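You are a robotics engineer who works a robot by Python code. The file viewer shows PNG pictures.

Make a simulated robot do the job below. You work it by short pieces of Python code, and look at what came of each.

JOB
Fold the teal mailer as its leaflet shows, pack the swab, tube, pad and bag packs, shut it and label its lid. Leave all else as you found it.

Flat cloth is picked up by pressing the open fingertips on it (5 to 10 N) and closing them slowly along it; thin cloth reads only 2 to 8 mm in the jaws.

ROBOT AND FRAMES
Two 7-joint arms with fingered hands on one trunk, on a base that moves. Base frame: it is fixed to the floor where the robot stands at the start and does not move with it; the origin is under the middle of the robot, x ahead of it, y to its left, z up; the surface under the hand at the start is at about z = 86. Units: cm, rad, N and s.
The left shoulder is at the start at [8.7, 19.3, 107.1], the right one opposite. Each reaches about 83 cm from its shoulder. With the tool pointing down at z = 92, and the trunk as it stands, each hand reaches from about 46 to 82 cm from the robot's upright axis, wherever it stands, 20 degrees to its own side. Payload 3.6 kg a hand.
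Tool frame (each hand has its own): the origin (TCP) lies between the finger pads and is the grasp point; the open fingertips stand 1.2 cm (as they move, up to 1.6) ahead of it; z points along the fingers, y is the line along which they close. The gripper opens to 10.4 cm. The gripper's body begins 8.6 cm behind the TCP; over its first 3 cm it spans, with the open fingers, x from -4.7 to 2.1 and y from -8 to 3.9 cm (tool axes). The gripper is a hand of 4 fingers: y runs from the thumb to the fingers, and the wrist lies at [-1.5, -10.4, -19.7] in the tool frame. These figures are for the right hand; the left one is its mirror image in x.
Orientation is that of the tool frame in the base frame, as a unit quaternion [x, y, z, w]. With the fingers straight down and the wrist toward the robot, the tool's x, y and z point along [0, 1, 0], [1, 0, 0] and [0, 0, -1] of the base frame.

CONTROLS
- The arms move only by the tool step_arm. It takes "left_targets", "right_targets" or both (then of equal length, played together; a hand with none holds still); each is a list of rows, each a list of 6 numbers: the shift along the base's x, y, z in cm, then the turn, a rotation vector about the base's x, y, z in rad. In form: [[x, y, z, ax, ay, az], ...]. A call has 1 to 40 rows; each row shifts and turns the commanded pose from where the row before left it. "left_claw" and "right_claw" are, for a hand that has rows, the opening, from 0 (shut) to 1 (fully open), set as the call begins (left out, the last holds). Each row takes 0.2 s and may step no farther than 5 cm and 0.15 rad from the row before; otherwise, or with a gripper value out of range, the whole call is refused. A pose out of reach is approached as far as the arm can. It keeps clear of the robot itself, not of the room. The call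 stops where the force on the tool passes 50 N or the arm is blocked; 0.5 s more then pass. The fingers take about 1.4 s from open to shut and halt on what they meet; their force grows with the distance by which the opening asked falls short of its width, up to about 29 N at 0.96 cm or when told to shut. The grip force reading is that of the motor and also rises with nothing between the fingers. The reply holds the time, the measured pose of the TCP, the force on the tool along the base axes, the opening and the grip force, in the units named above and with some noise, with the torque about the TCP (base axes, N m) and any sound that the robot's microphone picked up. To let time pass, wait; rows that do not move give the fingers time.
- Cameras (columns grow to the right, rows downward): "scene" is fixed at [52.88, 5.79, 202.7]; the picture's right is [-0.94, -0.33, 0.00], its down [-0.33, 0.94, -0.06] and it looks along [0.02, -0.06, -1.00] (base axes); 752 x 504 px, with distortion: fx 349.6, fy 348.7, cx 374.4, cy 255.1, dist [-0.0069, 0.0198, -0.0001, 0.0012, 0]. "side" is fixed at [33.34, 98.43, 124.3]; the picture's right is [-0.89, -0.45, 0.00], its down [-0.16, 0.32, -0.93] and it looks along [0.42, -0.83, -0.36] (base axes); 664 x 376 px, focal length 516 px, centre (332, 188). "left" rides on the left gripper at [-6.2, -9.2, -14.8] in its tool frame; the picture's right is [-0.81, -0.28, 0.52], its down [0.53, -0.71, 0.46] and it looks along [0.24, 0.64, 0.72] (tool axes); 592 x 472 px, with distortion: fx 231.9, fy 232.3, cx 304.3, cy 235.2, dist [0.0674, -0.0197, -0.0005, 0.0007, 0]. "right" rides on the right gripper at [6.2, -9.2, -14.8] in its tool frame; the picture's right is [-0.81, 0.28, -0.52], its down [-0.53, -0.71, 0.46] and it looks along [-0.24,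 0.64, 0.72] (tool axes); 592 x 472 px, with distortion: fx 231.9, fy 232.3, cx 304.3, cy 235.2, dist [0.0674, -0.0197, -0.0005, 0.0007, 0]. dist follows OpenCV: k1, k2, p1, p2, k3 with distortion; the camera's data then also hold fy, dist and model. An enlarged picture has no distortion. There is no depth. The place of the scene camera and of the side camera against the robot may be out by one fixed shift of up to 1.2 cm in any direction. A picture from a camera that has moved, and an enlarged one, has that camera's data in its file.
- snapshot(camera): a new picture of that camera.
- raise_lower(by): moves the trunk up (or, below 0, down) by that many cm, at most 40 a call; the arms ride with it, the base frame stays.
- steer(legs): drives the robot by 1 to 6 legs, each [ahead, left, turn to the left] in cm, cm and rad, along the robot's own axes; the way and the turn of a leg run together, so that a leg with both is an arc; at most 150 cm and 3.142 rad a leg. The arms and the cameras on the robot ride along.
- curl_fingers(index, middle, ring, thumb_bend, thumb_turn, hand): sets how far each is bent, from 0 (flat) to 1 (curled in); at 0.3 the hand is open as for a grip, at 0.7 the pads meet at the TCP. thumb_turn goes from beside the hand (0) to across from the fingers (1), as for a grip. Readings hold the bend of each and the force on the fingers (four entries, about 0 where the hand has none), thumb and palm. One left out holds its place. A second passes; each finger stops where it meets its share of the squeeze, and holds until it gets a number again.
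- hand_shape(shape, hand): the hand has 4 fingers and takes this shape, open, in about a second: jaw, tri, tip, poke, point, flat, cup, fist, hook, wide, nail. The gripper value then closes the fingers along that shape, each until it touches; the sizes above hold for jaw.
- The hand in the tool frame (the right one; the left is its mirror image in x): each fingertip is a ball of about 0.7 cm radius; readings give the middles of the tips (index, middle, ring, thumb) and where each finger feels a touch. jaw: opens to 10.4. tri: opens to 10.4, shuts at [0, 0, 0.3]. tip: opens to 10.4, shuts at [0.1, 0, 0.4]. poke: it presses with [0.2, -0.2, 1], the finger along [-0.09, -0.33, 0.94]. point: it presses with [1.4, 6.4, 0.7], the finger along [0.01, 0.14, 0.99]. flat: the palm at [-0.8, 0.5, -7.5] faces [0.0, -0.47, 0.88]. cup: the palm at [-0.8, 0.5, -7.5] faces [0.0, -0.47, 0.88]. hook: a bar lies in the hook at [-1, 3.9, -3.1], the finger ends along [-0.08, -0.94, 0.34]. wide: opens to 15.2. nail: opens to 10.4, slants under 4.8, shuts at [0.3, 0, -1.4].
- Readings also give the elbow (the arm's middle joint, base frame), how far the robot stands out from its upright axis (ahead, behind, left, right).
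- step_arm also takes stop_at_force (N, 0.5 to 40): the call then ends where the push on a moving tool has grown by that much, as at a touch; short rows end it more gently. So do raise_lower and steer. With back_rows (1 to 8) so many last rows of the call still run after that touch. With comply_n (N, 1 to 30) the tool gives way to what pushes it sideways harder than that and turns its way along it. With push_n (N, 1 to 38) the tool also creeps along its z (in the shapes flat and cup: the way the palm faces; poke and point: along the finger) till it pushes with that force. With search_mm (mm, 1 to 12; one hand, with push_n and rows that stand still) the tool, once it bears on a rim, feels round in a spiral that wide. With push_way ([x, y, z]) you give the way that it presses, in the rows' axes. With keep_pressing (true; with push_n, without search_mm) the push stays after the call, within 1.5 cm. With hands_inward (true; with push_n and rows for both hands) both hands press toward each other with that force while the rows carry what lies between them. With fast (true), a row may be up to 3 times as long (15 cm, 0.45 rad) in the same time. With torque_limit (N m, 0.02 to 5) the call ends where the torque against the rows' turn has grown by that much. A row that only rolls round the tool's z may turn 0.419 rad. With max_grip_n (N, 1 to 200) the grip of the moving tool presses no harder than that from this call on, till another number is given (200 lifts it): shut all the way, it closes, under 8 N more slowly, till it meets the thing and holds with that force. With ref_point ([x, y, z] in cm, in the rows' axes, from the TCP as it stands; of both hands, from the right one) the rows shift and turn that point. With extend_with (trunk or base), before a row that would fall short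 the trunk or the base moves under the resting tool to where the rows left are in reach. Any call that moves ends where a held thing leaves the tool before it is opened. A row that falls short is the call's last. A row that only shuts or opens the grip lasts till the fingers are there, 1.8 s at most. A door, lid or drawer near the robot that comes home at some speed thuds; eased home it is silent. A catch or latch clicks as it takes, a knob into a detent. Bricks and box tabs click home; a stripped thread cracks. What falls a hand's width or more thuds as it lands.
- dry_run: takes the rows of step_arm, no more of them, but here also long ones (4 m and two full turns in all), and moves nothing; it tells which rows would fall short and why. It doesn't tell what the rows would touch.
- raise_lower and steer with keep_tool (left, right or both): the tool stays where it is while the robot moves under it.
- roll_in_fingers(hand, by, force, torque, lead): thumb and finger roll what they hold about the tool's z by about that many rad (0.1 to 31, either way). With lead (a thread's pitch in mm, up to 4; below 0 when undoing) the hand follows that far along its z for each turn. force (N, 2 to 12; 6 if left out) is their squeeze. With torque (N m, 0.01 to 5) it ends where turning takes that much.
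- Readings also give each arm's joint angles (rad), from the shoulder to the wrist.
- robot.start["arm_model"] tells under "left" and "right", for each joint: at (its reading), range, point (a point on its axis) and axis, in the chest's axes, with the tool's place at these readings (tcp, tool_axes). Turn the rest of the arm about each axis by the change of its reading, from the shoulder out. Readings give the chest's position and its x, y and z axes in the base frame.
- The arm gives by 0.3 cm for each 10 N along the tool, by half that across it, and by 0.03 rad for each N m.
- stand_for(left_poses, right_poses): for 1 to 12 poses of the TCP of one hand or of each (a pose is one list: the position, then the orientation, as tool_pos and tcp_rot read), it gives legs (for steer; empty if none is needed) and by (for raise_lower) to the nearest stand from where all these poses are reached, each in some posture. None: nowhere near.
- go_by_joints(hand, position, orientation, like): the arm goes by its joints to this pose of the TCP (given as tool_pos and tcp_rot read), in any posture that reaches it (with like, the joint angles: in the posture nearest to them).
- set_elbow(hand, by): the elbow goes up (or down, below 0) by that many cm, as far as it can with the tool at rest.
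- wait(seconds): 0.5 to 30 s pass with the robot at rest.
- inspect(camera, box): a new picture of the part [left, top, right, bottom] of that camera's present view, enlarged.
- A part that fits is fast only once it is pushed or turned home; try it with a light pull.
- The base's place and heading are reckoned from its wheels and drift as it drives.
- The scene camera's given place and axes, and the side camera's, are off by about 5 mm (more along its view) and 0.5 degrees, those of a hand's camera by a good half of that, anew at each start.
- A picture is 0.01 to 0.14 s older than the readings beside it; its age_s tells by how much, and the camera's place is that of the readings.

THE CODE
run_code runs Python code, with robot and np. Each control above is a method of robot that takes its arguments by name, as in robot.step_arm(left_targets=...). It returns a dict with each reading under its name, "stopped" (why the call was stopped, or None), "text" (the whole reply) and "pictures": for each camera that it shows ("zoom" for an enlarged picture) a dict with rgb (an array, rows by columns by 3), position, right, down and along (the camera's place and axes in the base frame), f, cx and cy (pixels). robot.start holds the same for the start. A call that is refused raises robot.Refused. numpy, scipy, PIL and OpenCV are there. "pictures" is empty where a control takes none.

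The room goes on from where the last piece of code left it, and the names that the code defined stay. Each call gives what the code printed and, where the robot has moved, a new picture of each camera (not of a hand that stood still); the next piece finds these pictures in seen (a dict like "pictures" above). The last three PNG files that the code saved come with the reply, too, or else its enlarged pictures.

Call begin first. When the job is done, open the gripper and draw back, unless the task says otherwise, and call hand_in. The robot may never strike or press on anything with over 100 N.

Request:
begin()

```text
The code runs in /workdir/runs/start0.
time_s: 0.0
left_tool_pos: [38.26, 43.82, 100.44]
left_tcp_rot: [0.707, 0.707, 0.001, -0.001]
left_wrist_force: [0.6, -0.4, -0.7]
left_torque: [0.02, 0.03, -0.01]
left_width: 10.36
left_gripper_force: 0.1
left_shape: jaw
left_bend: [0.3, 0.3, 0.3, 0.3, 0.97]
left_finger forces: [0.0, 0.0, 0.0, 0.0, 0.0, 0.1]
left_fingertips: [[-0.58, 5.77, 0.32], [1.11, 5.86, 0.44], [2.8, 6.04, 0.02], [-0.02, -5.81, 0.18]]
left_joint angles: [0.216, 1.271, 1.112, 2.103, 1.47, -1.703, 0.26]
left_elbow: [7.52, 49.9, 100.18]
right_tool_pos: [41.64, 5.5, 107.94]
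right_tcp_rot: [0.707, 0.707, -0.001, 0.0]
right_wrist_force: [-0.8, -0.3, 0.1]
right_torque: [0.01, 0.02, -0.01]
right_width: 10.39
right_gripper_force: 0.0
right_shape: jaw
right_bend: [0.3, 0.3, 0.3, 0.3, 0.97]
right_finger forces: [0.0, 0.1, 0.0, 0.0, 0.1, 0.0]
right_fingertips: [[0.65, 5.76, 0.37], [-1.07, 5.97, 0.46], [-2.86, 5.84, -0.07], [-0.01, -5.85, 0.19]]
right_joint angles: [2.597, 0.227, -1.257, 1.955, -1.676, 1.892, -1.464]
right_elbow: [36.54, -24.05, 120.74]
trunk travel left (down, up): [-30.0, 23.6]
robot x, y, heading: [0.19, -0.16, -0.003]
stands out: [49.3, 28.4, 56.1, 30.0]
chest position: [6.95, 0.05, 108.2]
chest axes: [[0.8266, 0.0, -0.5628], [0.0, 1.0, 0.0], [0.5628, 0.0, 0.8266]]
at 0 s; pictures: scene, right, left, side
```

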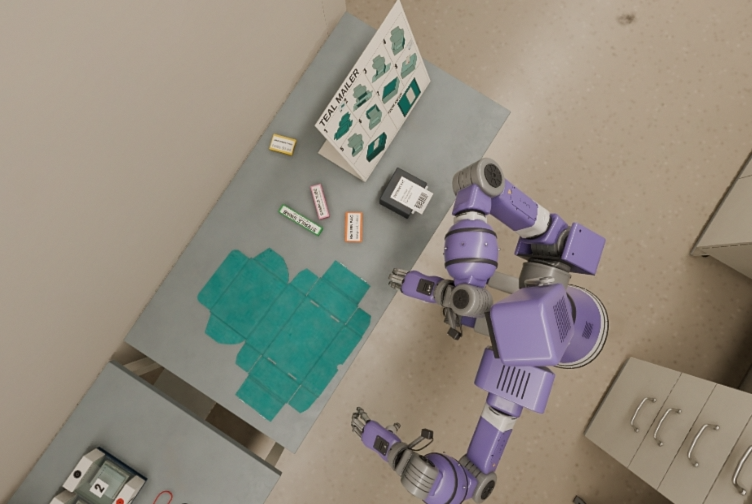

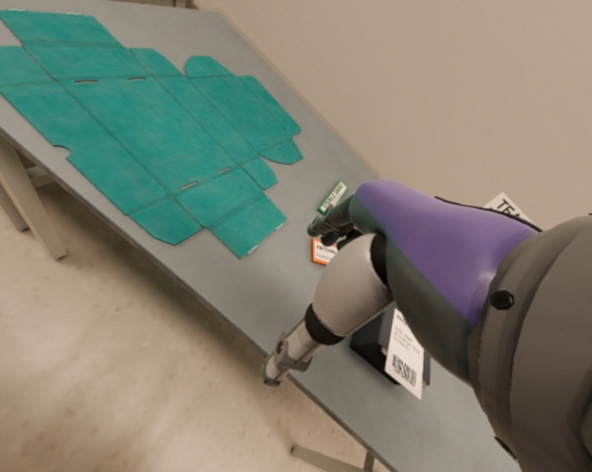

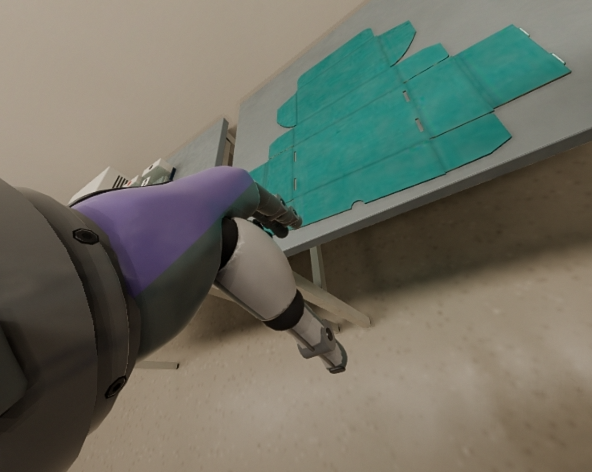

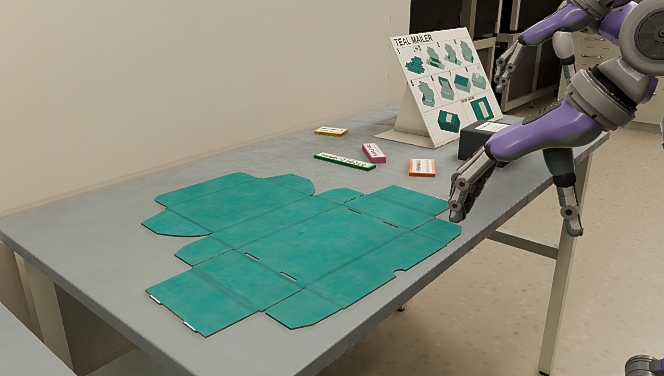

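```python
from PIL import Image
def save(p,name,scale=1):
    im=Image.fromarray(np.asarray(p['rgb']).astype(np.uint8))
    if scale!=1: im=im.resize((int(im.width*scale),int(im.height*scale)),Image.LANCZOS)
    im.save(name)
r=robot.inspect(camera='side',box=[380,20,510,150]); save(r['pictures']['zoom'],'a.png')
print(r['text'])
r=robot.inspect(camera='scene',box=[300,0,450,185]); save(r['pictures']['zoom'],'b.png')
r=robot.inspect(camera='scene',box=[255,120,445,260]); save(r['pictures']['zoom'],'c.png')
print({k:(v if k!='rgb' else v.shape) for k,v in r['pictures']['zoom'].items()})
print(robot.start.keys()); print(robot.start['arm_model'])
```

```text
2.89 times; it has an f, cx and cy of its own
{'position': array([ 52.88,   5.79, 202.7 ]), 'right': array([-0.9428, -0.3335,  0.    ]), 'down': array([-0.3328,  0.9408, -0.0644]), 'along': array([ 0.0215, -0.0607, -0.9979]), 'f': 1252.7, 'cx': 463.8, 'cy': 485.8, 'age_s': 0.114, 'rgb': (503, 752, 3)}
dict_keys(['stopped', 'text', 'time_s', 'left_tool_pos', 'left_tcp_rot', 'left_wrist_force', 'left_torque', 'left_width', 'left_gripper_force', 'left_shape', 'left_bend', 'left_finger forces', 'left_fingertips', 'left_joint angles', 'left_elbow', 'right_tool_pos', 'right_tcp_rot', 'right_wrist_force', 'right_torque', 'right_width', 'right_gripper_force', 'right_shape', 'right_bend', 'right_finger forces', 'right_fingertips', 'right_joint angles', 'right_elbow', 'trunk travel left (down, up)', 'robot x, y, heading', 'stands out', 'chest position', 'chest axes', 'pictures', 'arm_model'])
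{'left': {'at': [0.21625, 1.26973, 1.11125, 2.10295, 1.47009, -1.70327, 0.26058], 'range': [[-1.15192, 2.96706], [-0.40143, 2.56563], [-2.56563, 2.56563], [0.03491, 2.51327], [-2.86234, 2.86234], [-2.00713, 2.00713], [-3.00197, 3.00197]], 'point': [[2.0, 12.46, 0.0], [2.0, 19.26, 0.0], [2.6, 28.2, -2.71], [4.71, 49.83, -6.32], [6.93, 50.27, 3.08], [10.51, 45.26, 21.67], [15.71, 45.26, 19.9]], 'axis': [[0.0, -1.0, 0.0], [0.9767, 0.0, 0.2146], [-0.0636, -0.955, 0.2896], [0.9663, -0.1315, -0.2215], [-0.1828, 0.2557, -0.9493], [-0.0834, -0.9661, -0.2442], [-0.9469, 0.0005, 0.3215]], 'slides': [False, False, False, False, False, False, False], 'tcp': [30.24, 43.75, 11.24], 'tool_axes': [[0.0005, 1.0, 0.0002], [0.8266, -0.0006, 0.5628], [0.5628, -0.0001, -0.8266]]}, 'right': {'at': [2.59635, 0.22724, -1.25734, 1.95529, -1.67621, 1.89141, -1.46416], 'range': [[-1.15192, 2.96706], [-0.40143, 2.56563], [-2.56563, 2.56563], [0.03491, 2.51327], [-2.86234, 2.86234], [-2.00713, 2.00713], [-3.00197, 3.00197]], 'point': [[2.0, -12.46, 0.0], [2.0, -19.26, 0.0], [6.73, -21.37, 7.8], [17.32, -23.59, 26.99], [15.47, -14.49, 29.67], [8.99, 3.99, 29.78], [14.2, 3.99, 28.01]], 'axis': [[0.0, -1.0, 0.0], [0.855, 0.0, -0.5187], [0.5053, -0.2253, 0.833], [-0.8494, -0.3004, 0.434], [-0.3308, 0.9437, 0.0057], [-0.3196, -0.1064, -0.9416], [0.9469, -0.0001, -0.3214]], 'slides': [False, False, False, False, False, False, False], 'tcp': [28.73, 5.49, 19.35], 'tool_axes': [[0.0001, 1.0, 0.0], [0.8266, -0.0001, 0.5628], [0.5628, -0.0001, -0.8266]]}}
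at 0 s; pictures: a.png, b.png, c.png
```

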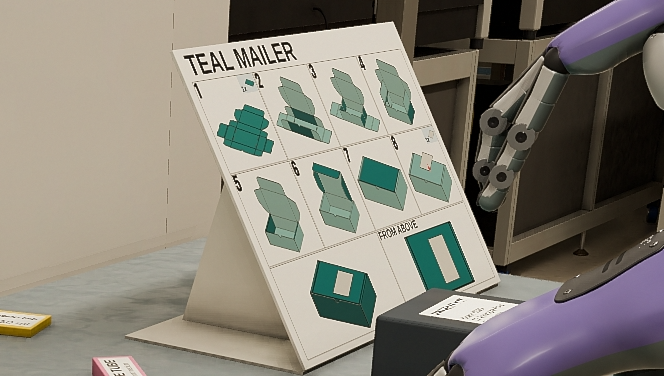

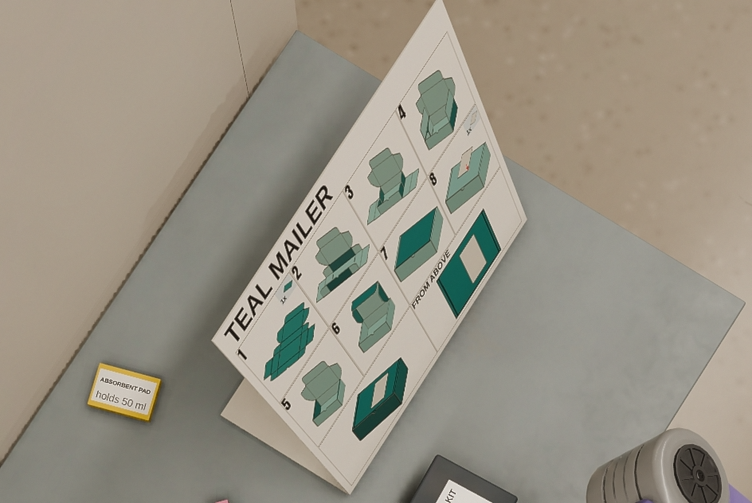

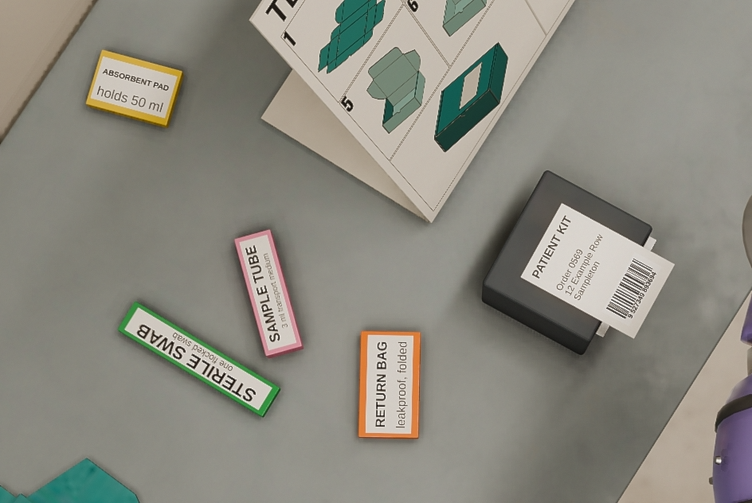

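```python
r=robot.inspect(camera='side',box=[398,42,488,94]); save(r['pictures']['zoom'],'a.png',1.6)
r=robot.inspect(camera='side',box=[408,70,498,122]); save(r['pictures']['zoom'],'b.png',1.6)
r=robot.inspect(camera='scene',box=[180,235,390,435]); save(r['pictures']['zoom'],'c.png',1.6)
```

```text
at 0 s; pictures: a.png, b.png, c.png
```

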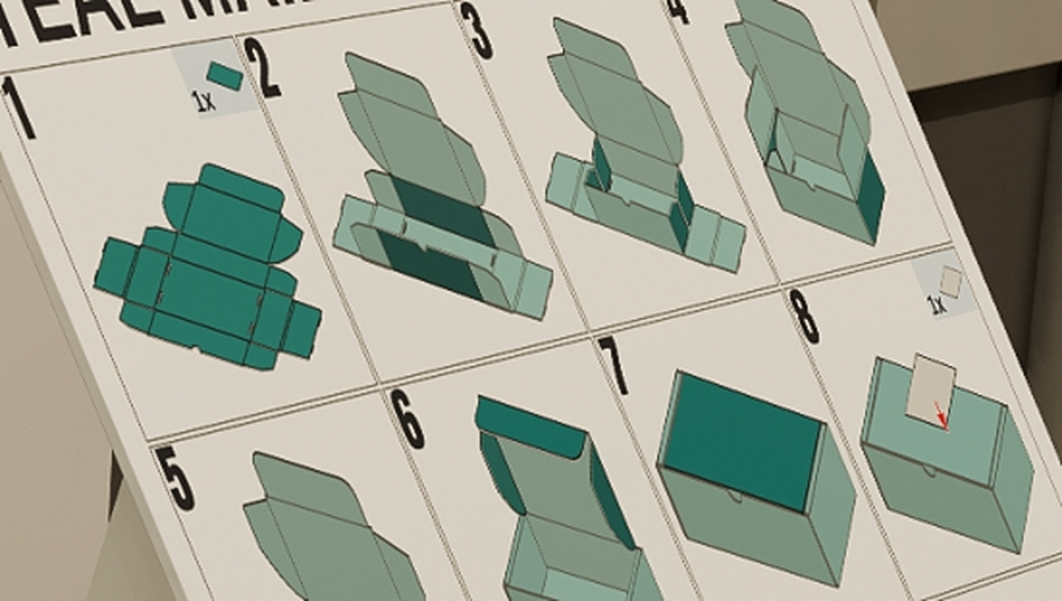

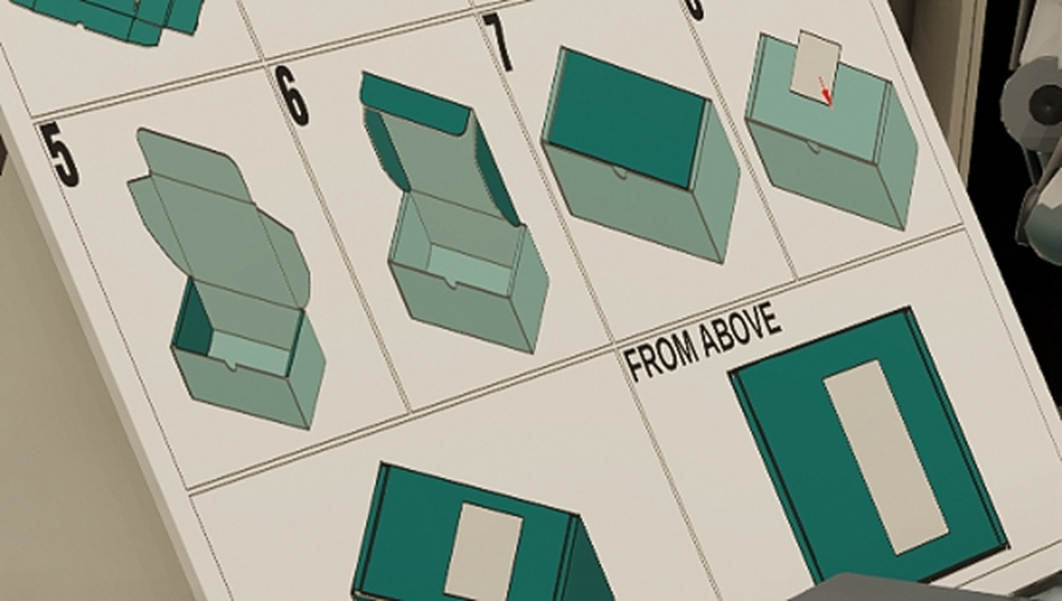

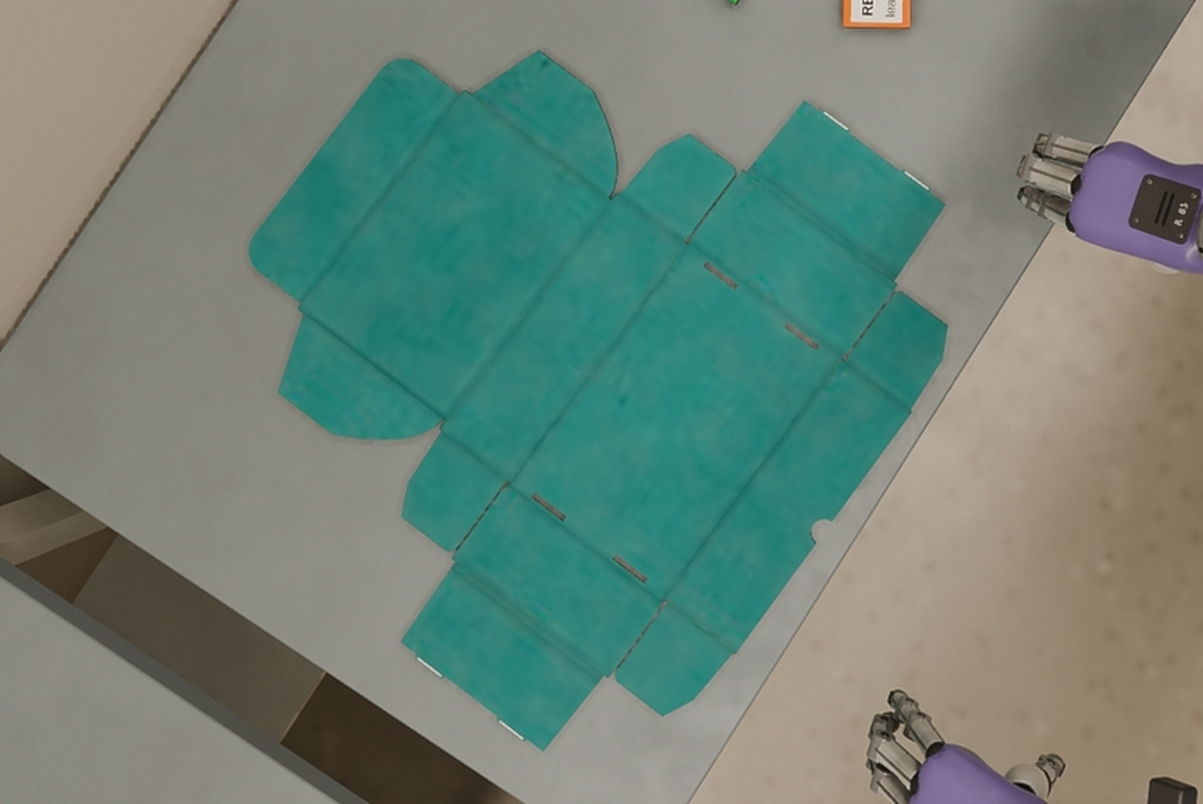

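```python
import cv2
from scipy.spatial.transform import Rotation as Rot
print({k:(v if k!='rgb' else v.shape) for k,v in robot.start['pictures']['scene'].items()})
print({k:(v if k!='rgb' else v.shape) for k,v in robot.start['pictures']['left'].items()})
def camK(p):
    fx=p['f']; fy=p.get('fy',fx)
    K=np.array([[fx,0,p['cx']],[0,fy,p['cy']],[0,0,1.]])
    d=np.array(p.get('dist',[0,0,0,0,0]),float)
    R=np.array([p['right'],p['down'],p['along']],float)
    return K,d,R,np.array(p['position'],float)
def proj(p,P):
    K,d,R,c=camK(p); P=np.atleast_2d(np.array(P,float))
    Q=(P-c)@R.T
    x=Q[:,0]/Q[:,2]; y=Q[:,1]/Q[:,2]; r2=x*x+y*y
    k=1+d[0]*r2+d[1]*r2*r2+d[4]*r2**3
    xd=x*k+2*d[2]*x*y+d[3]*(r2+2*x*x); yd=y*k+d[2]*(r2+2*y*y)+2*d[3]*x*y
    uv=np.stack([K[0,0]*xd+K[0,2],K[1,1]*yd+K[1,2]],1)
    uv[(Q[:,2]<=0)|(r2>3.2)]=-1e4
    return uv
def ray(p,uv):
    K,d,R,c=camK(p)
    n=cv2.undistortPoints(np.array([[uv]],float),K,d)[0,0]
    v=np.array([n[0],n[1],1.])@R
    return c,v/np.linalg.norm(v)
def unproj(p,uv,z):
    c,v=ray(p,uv); return c+v*(z-c[2])/v[2]
def tri(*obs):
    A=np.zeros((3,3));b=np.zeros(3);L=[]
    for p,uv in obs:
        c,v=ray(p,uv); M=np.eye(3)-np.outer(v,v); A+=M;b+=M@c;L.append((c,M))
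    X=np.linalg.solve(A,b)
    return X,[round(float(np.linalg.norm(M@(X-c))),2) for c,M in L]
zs=robot.inspect(camera='scene',box=[180,235,390,435])['pictures']['zoom']
zd=robot.inspect(camera='side',box=[130,150,480,350])['pictures']['zoom']
save(zd,'a.png',1.6); save(zs,'b.png',1.6)
print(zs['rgb'].shape,zd['rgb'].shape)
```

```text
{'position': array([ 52.88,   5.79, 202.7 ]), 'right': array([-0.9428, -0.3335,  0.    ]), 'down': array([-0.3328,  0.9408, -0.0644]), 'along': array([ 0.0215, -0.0607, -0.9979]), 'f': 349.6, 'cx': 374.4, 'cy': 255.1, 'fy': 348.7, 'dist': array([-0.0069,  0.0198, -0.0001,  0.0012,  0.    ]), 'model': 'radial', 'age_s': 0.114, 'rgb': (504, 752, 3)}
{'position': array([ 28.95,  37.52, 115.16]), 'right': array([-0.2747, -0.8109, -0.5166]), 'down': array([-0.7139,  0.5319, -0.4553]), 'along': array([ 0.6441,  0.2438, -0.725 ]), 'f': 231.9, 'cx': 304.3, 'cy': 235.2, 'fy': 232.3, 'dist': array([ 0.0674, -0.0197, -0.0005,  0.0007,  0.    ]), 'model': 'radial', 'age_s': 0.124, 'rgb': (472, 592, 3)}
(503, 752, 3) (376, 664, 3)
at 0 s; pictures: a.png, b.png
```

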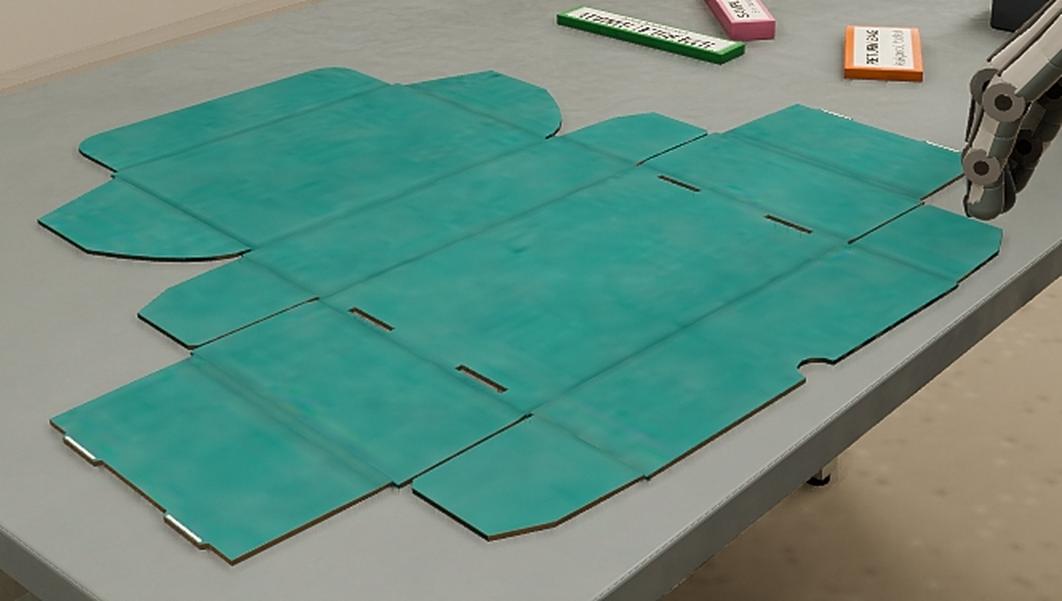

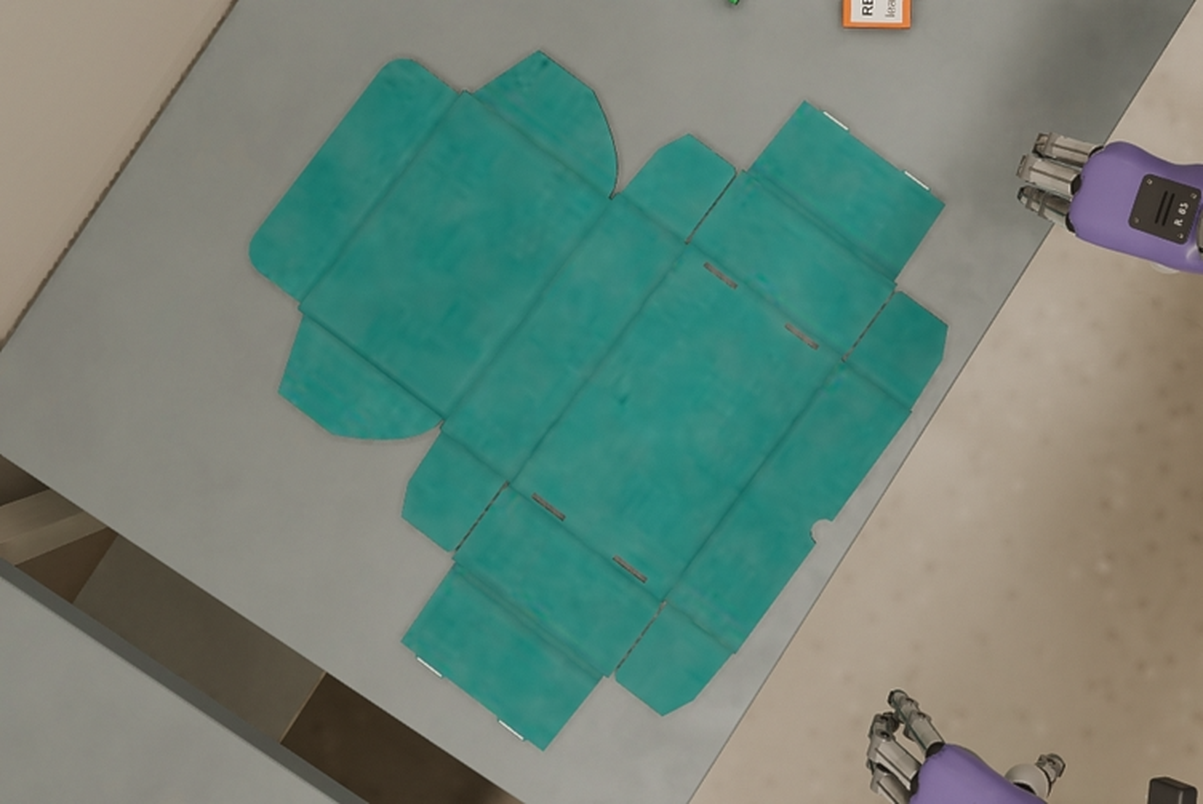

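```python
pairs={'Ltip_back':((402,641),(50,421)),'Ltip_front':((545,751),(232,558)),'Rtip_back':((805,101),(797,104)),'L base back':((509,483),(318,298)),'L base front':((665,602),(531,415)),'R base back':((687,243),(637,164)),'R base front':((843,361),(849,243)),'lidL':((278,390),(38,220)),'notchL':((815,541),(805,378))}
for k,(a,b) in pairs.items():
    X,e=tri((zs,np.array(a)/1.6),(zd,np.array(b)/1.6)); print(k,X.round(2),e,unproj(zs,np.array(a)/1.6,86.3).round(2))
def rect(p,O,ex,ey,xr,yr,z,s=10,grid=5):
    # picture: up = +ex, left = +ey
    xs=np.arange(xr[1],xr[0],-1/s); ys=np.arange(yr[1],yr[0],-1/s)
    X,Y=np.meshgrid(xs,ys,indexing='ij')
    P=np.array([O[0],O[1],0])+X[...,None]*np.array(ex)+Y[...,None]*np.array(ey); P[...,2]=z
    uv=proj(p,P.reshape(-1,3)).reshape(X.shape+(2,)).astype(np.float32)
    im=cv2.remap(np.asarray(p['rgb']).astype(np.uint8),uv[...,0],uv[...,1],cv2.INTER_CUBIC)
    if grid:
        ov=im.copy()
        for x in np.arange(np.ceil(xr[0]/grid)*grid,xr[1],grid):
            r=int(round((xr[1]-x)*s)); cv2.line(ov,(0,r),(im.shape[1],r),(255,255,0),1); cv2.putText(im,'%g'%x,(2,r-2),0,0.4,(255,0,0),1);cv2.putText(ov,'%g'%x,(2,r-2),0,0.4,(255,0,0),1)
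        for y in np.arange(np.ceil(yr[0]/grid)*grid,yr[1],grid):
            c=int(round((yr[1]-y)*s)); cv2.line(ov,(c,0),(c,im.shape[0]),(255,255,0),1); cv2.putText(im,'%g'%y,(c+2,12),0,0.4,(255,0,0),1);cv2.putText(ov,'%g'%y,(c+2,12),0,0.4,(255,0,0),1)
        im=cv2.addWeighted(im,0.72,ov,0.28,0)
    return im
Image.fromarray(rect(robot.start['pictures']['scene'],[0,0],[1,0,0],[0,1,0],[20,130],[-80,80],86,s=7,grid=10)).save('a.png')
```

```text
Ltip_back [82.8  56.56 86.45] [0.12, 0.12] [82.95 56.71 86.3 ]
Ltip_front [68.89 60.77 86.65] [0.04, 0.04] [68.97 60.96 86.3 ]
Rtip_back [66.9   4.57 86.64] [0.12, 0.12] [67.06  4.61 86.3 ]
L base back [79.06 41.88 86.56] [0.11, 0.11] [79.22 42.03 86.3 ]
L base front [63.8  46.57 86.54] [0.11, 0.11] [63.92 46.7  86.3 ]
R base back [72.08 18.81 86.62] [0.13, 0.13] [72.25 18.89 86.3 ]
R base front [56.73 23.58 86.64] [0.11, 0.11] [56.85 23.66 86.3 ]
lidL [99.51 41.16 86.39] [0.19, 0.19] [99.72 41.32 86.3 ]
notchL [53.98 37.97 86.51] [0.11, 0.11] [54.09 38.06 86.3 ]
at 0 s; pictures: a.png
```

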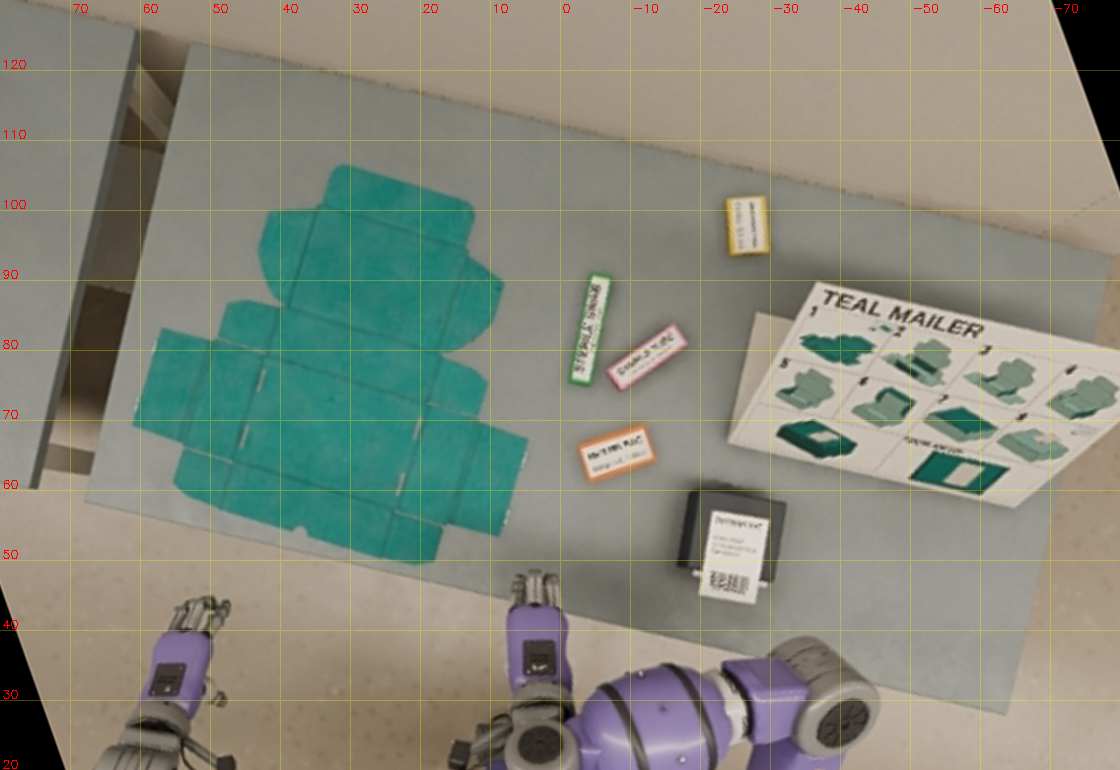

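```python
th=np.radians(-17.0); O=np.array([68.0,32.75])
def axes(th): return np.array([np.cos(th),np.sin(th),0]),np.array([-np.sin(th),np.cos(th),0])
ex,ey=axes(th)
Image.fromarray(rect(zs,O,ex,ey,[-20,42],[-32,32],86.4,s=18,grid=5)).save('a.png')
r=robot.inspect(camera='side',box=[140,240,330,345]); save(r['pictures']['zoom'],'b.png',1.6)
r=robot.inspect(camera='side',box=[440,100,530,170]); save(r['pictures']['zoom'],'c.png',1.3)
```

```text
at 0 s; pictures: a.png, b.png, c.png
```

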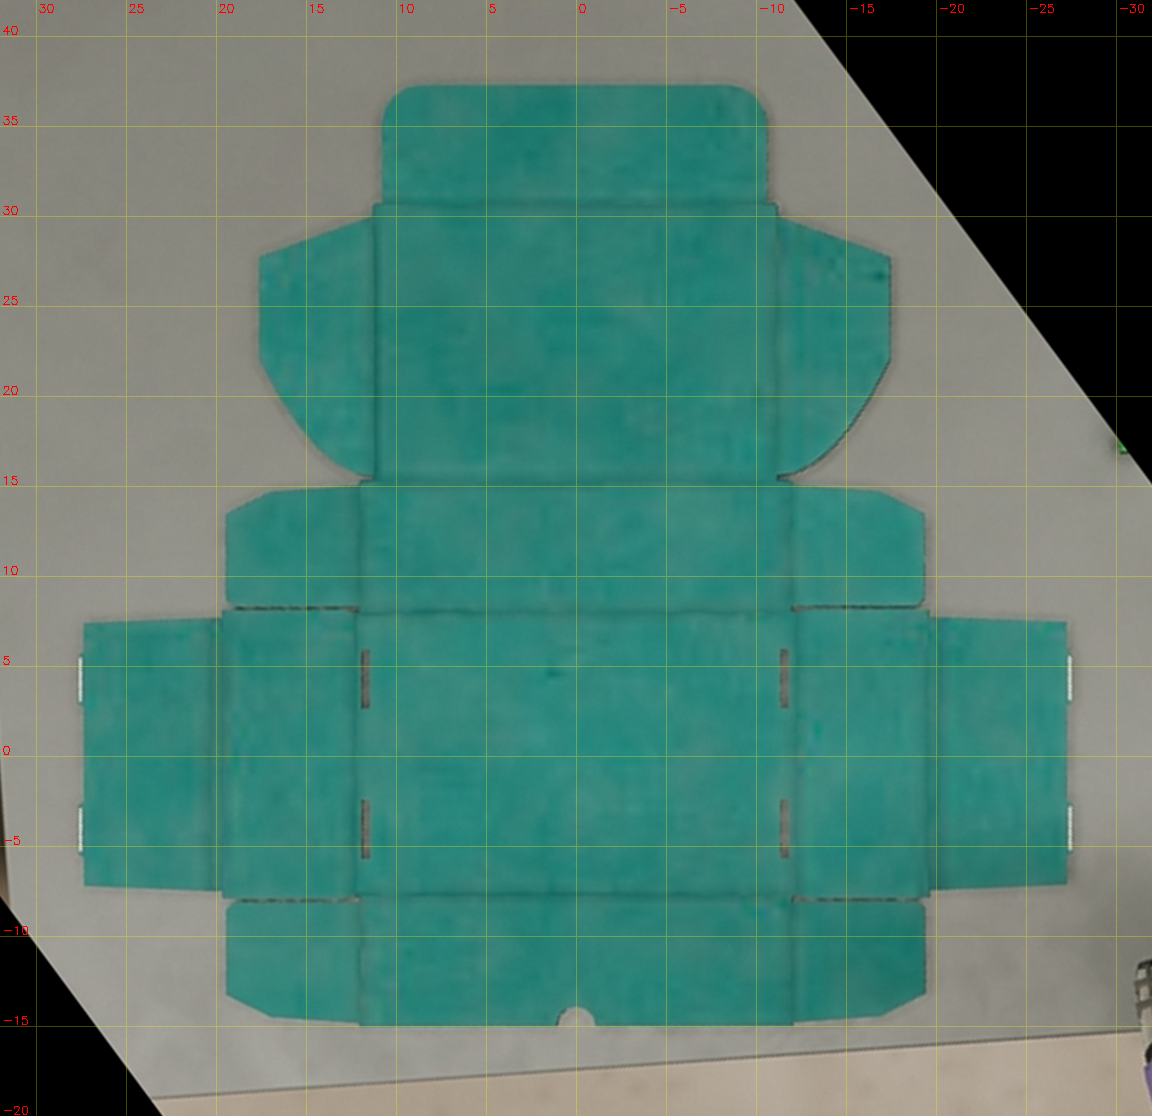

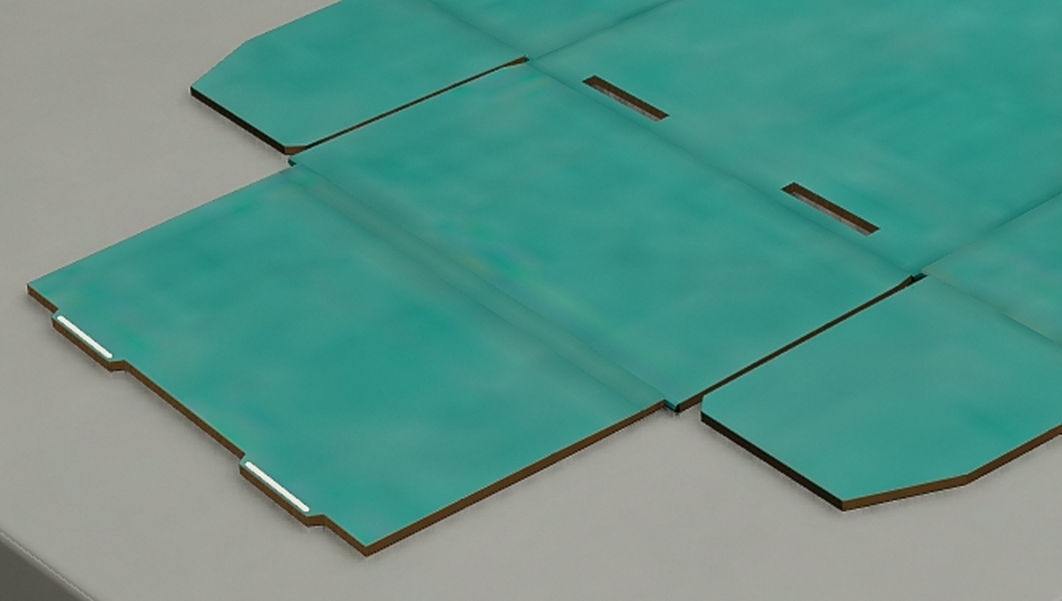

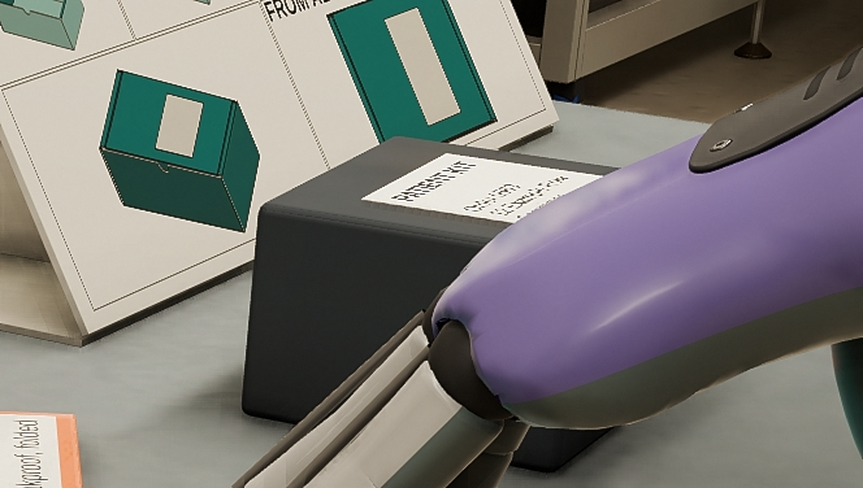

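```python
import time
S=dict(robot.start)
def upd(r):
    for k,v in r.items():
        if k not in('pictures','text'): S[k]=v
    return r
ims=[]
def crop(cam,box,scale=1):
    p=robot.inspect(camera=cam,box=box)['pictures']['zoom']; return p
for sh in ['jaw','nail','poke','point','flat','hook']:
    r=upd(robot.hand_shape(shape=sh,hand='left'))
    print(sh,r['left_bend'],r['left_fingertips'],r['left_width'])
    p=crop('side',[420,70,664,250]); ims.append(p['rgb'][:,70:600])
Image.fromarray(np.vstack([np.hstack(ims[:3]),np.hstack(ims[3:])]).astype(np.uint8)).save('a.png')
print(r['text'])
```

```text
jaw [0.3, 0.3, 0.3, 0.3, 0.97] [[-0.58, 5.77, 0.32], [1.11, 5.86, 0.44], [2.8, 6.04, 0.02], [-0.02, -5.81, 0.18]] 10.36
nail [0.31, 0.9, 0.92, 0.3, 0.97] [[-0.16, 5.7, 0.3], [0.91, -0.42, -4.22], [2.57, -0.71, -5.04], [-0.02, -5.81, 0.18]] 10.32
poke [0.66, 0.9, 0.92, 1.0, 0.92] [[-0.07, 0.45, 0.49], [0.87, -0.33, -4.19], [2.52, -0.71, -4.91], [-1.15, 0.08, -3.79]] 0.01
point [0.25, 0.96, 0.97, 0.98, 0.62] [[-1.42, 6.71, -0.2], [1.05, -0.73, -5.2], [2.54, -1.08, -5.83], [-1.84, 3.39, -2.71]] 0.01
flat [0.02, 0.06, 0.05, 0.73, 0.06] [[-1.15, 9.4, -2.36], [1.09, 9.82, -1.2], [3.2, 9.18, -1.76], [-4.23, 5.59, -4.72]] 9.6
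hook [0.58, 0.51, 0.53, 0.75, 0.12] [[-0.74, 3.47, -1.6], [1.11, 3.86, -0.99], [2.92, 3.53, -1.45], [-4.64, 4.99, -4.18]] 4.01
time_s: 6.8
left_tool_pos: [38.26, 43.82, 100.44]
left_tcp_rot: [0.707, 0.707, 0.001, -0.001]
left_wrist_force: [0.0, -0.6, 0.3]
left_torque: [-0.03, -0.01, -0.02]
left_width: 4.01
left_gripper_force: 0.1
left_shape: hook
left_bend: [0.58, 0.51, 0.53, 0.75, 0.12]
left_finger forces: [0.1, 0.0, 0.0, 0.0, 0.0, 0.1]
left_fingertips: [[-0.74, 3.47, -1.6], [1.11, 3.86, -0.99], [2.92, 3.53, -1.45], [-4.64, 4.99, -4.18]]
left_joint angles: [0.216, 1.269, 1.112, 2.103, 1.47, -1.703, 0.26]
left_elbow: [7.52, 49.9, 100.18]
right_tool_pos: [41.64, 5.5, 107.94]
right_tcp_rot: [0.707, 0.707, -0.001, 0.0]
right_wrist_force: [-0.2, 0.0, 0.5]
right_torque: [0.0, 0.02, -0.03]
right_width: 10.39
right_gripper_force: 0.0
right_shape: jaw
right_bend: [0.3, 0.3, 0.3, 0.3, 0.97]
right_finger forces: [0.1, 0.0, 0.0, 0.0, 0.0, 0.1]
right_fingertips: [[0.65, 5.76, 0.37], [-1.07, 5.97, 0.46], [-2.86, 5.84, -0.07], [-0.01, -5.85, 0.19]]
right_joint angles: [2.597, 0.227, -1.257, 1.955, -1.676, 1.892, -1.464]
right_elbow: [36.54, -24.05, 120.74]
trunk travel left (down, up): [-30.0, 23.6]
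robot x, y, heading: [0.19, -0.16, -0.003]
stands out: [49.3, 28.4, 56.1, 30.0]
chest position: [6.95, 0.05, 108.2]
chest axes: [[0.8266, 0.0, -0.5628], [0.0, 1.0, 0.0], [0.5628, 0.0, 0.8266]]
at 7 s; pictures: scene, left, side, a.png
```

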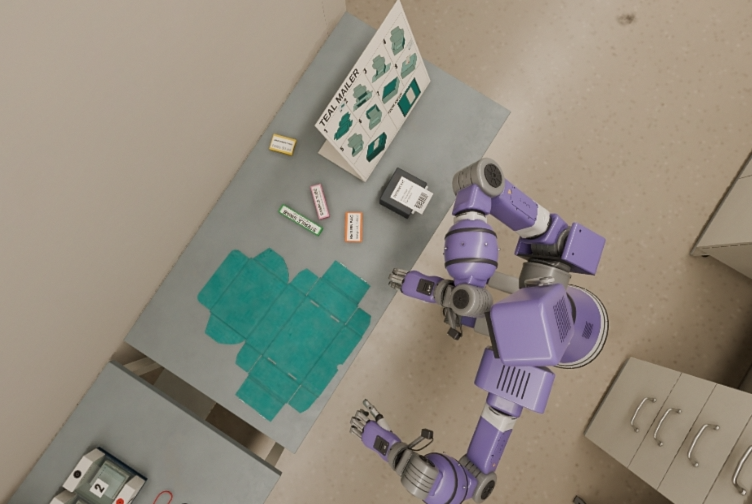

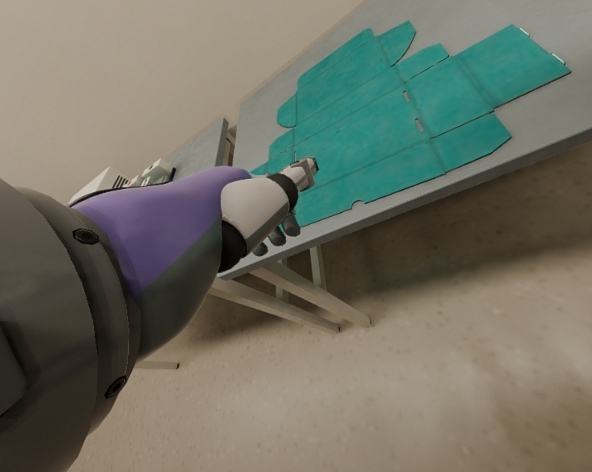

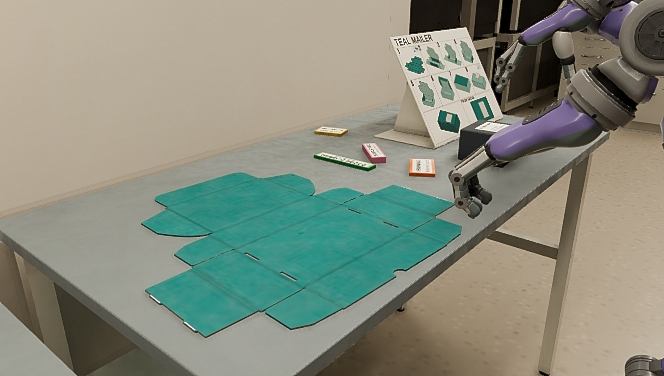

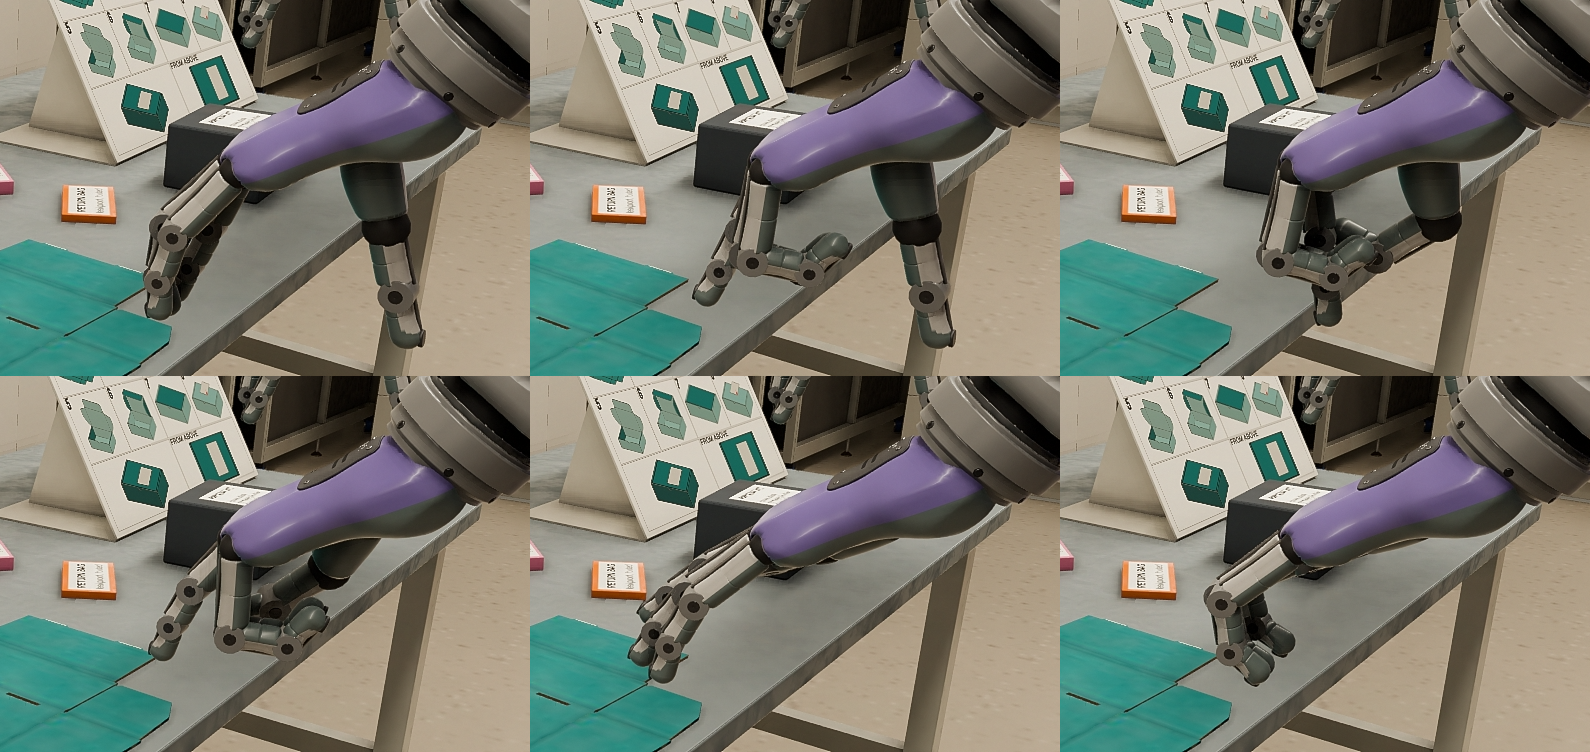

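```python
ims=[]
r=upd(robot.hand_shape(shape='nail',hand='left'))
for c in [0.6,0.45,0.3,0.2,0.1,0.0]:
    r=upd(robot.step_arm(left_targets=[[0]*6]*5,left_claw=c))
    print(c,r['left_bend'],r['left_fingertips'],r['left_width'],r['left_tool_pos'])
    p=crop('side',[450,150,590,250]); ims.append(p['rgb'][:,70:600])
Image.fromarray(np.vstack([np.hstack(ims[:3]),np.hstack(ims[3:])]).astype(np.uint8)).save('a.png')
```

```text
0.6 [0.49, 0.93, 0.95, 0.38, 1.0] [[0.01, 3.79, -0.31], [0.98, -0.46, -4.69], [2.5, -0.67, -5.58], [-0.05, -3.86, -0.4]] 6.27 [38.26, 43.82, 100.44]
0.45 [0.61, 0.93, 0.95, 0.39, 1.0] [[-0.13, 2.98, -1.45], [0.98, -0.46, -4.69], [2.5, -0.67, -5.58], [-0.04, -3.02, -1.35]] 4.44 [38.26, 43.82, 100.44]
0.3 [0.7, 0.93, 0.95, 0.5, 1.0] [[-0.18, 2.21, -1.38], [0.98, -0.46, -4.69], [2.6, -0.7, -5.57], [-0.3, -2.31, -1.53]] 3.16 [38.26, 43.82, 100.44]
0.2 [0.72, 0.93, 0.95, 0.5, 1.0] [[-0.26, 1.71, -1.33], [0.98, -0.46, -4.69], [2.46, -0.78, -5.51], [-0.22, -1.78, -1.54]] 2.03 [38.26, 43.82, 100.44]
0.1 [0.74, 0.93, 0.95, 0.5, 1.0] [[-0.24, 1.27, -1.28], [0.98, -0.46, -4.69], [2.46, -0.78, -5.51], [-0.29, -1.32, -1.48]] 1.03 [38.26, 43.82, 100.44]
0.0 [0.76, 0.99, 1.0, 0.51, 1.0] [[-0.44, 0.42, -1.26], [0.94, -0.44, -5.56], [2.5, -0.59, -6.33], [-0.19, -0.57, -1.5]] 0.0 [38.26, 43.82, 100.44]
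at 18 s; pictures: scene, left, side, a.png
```

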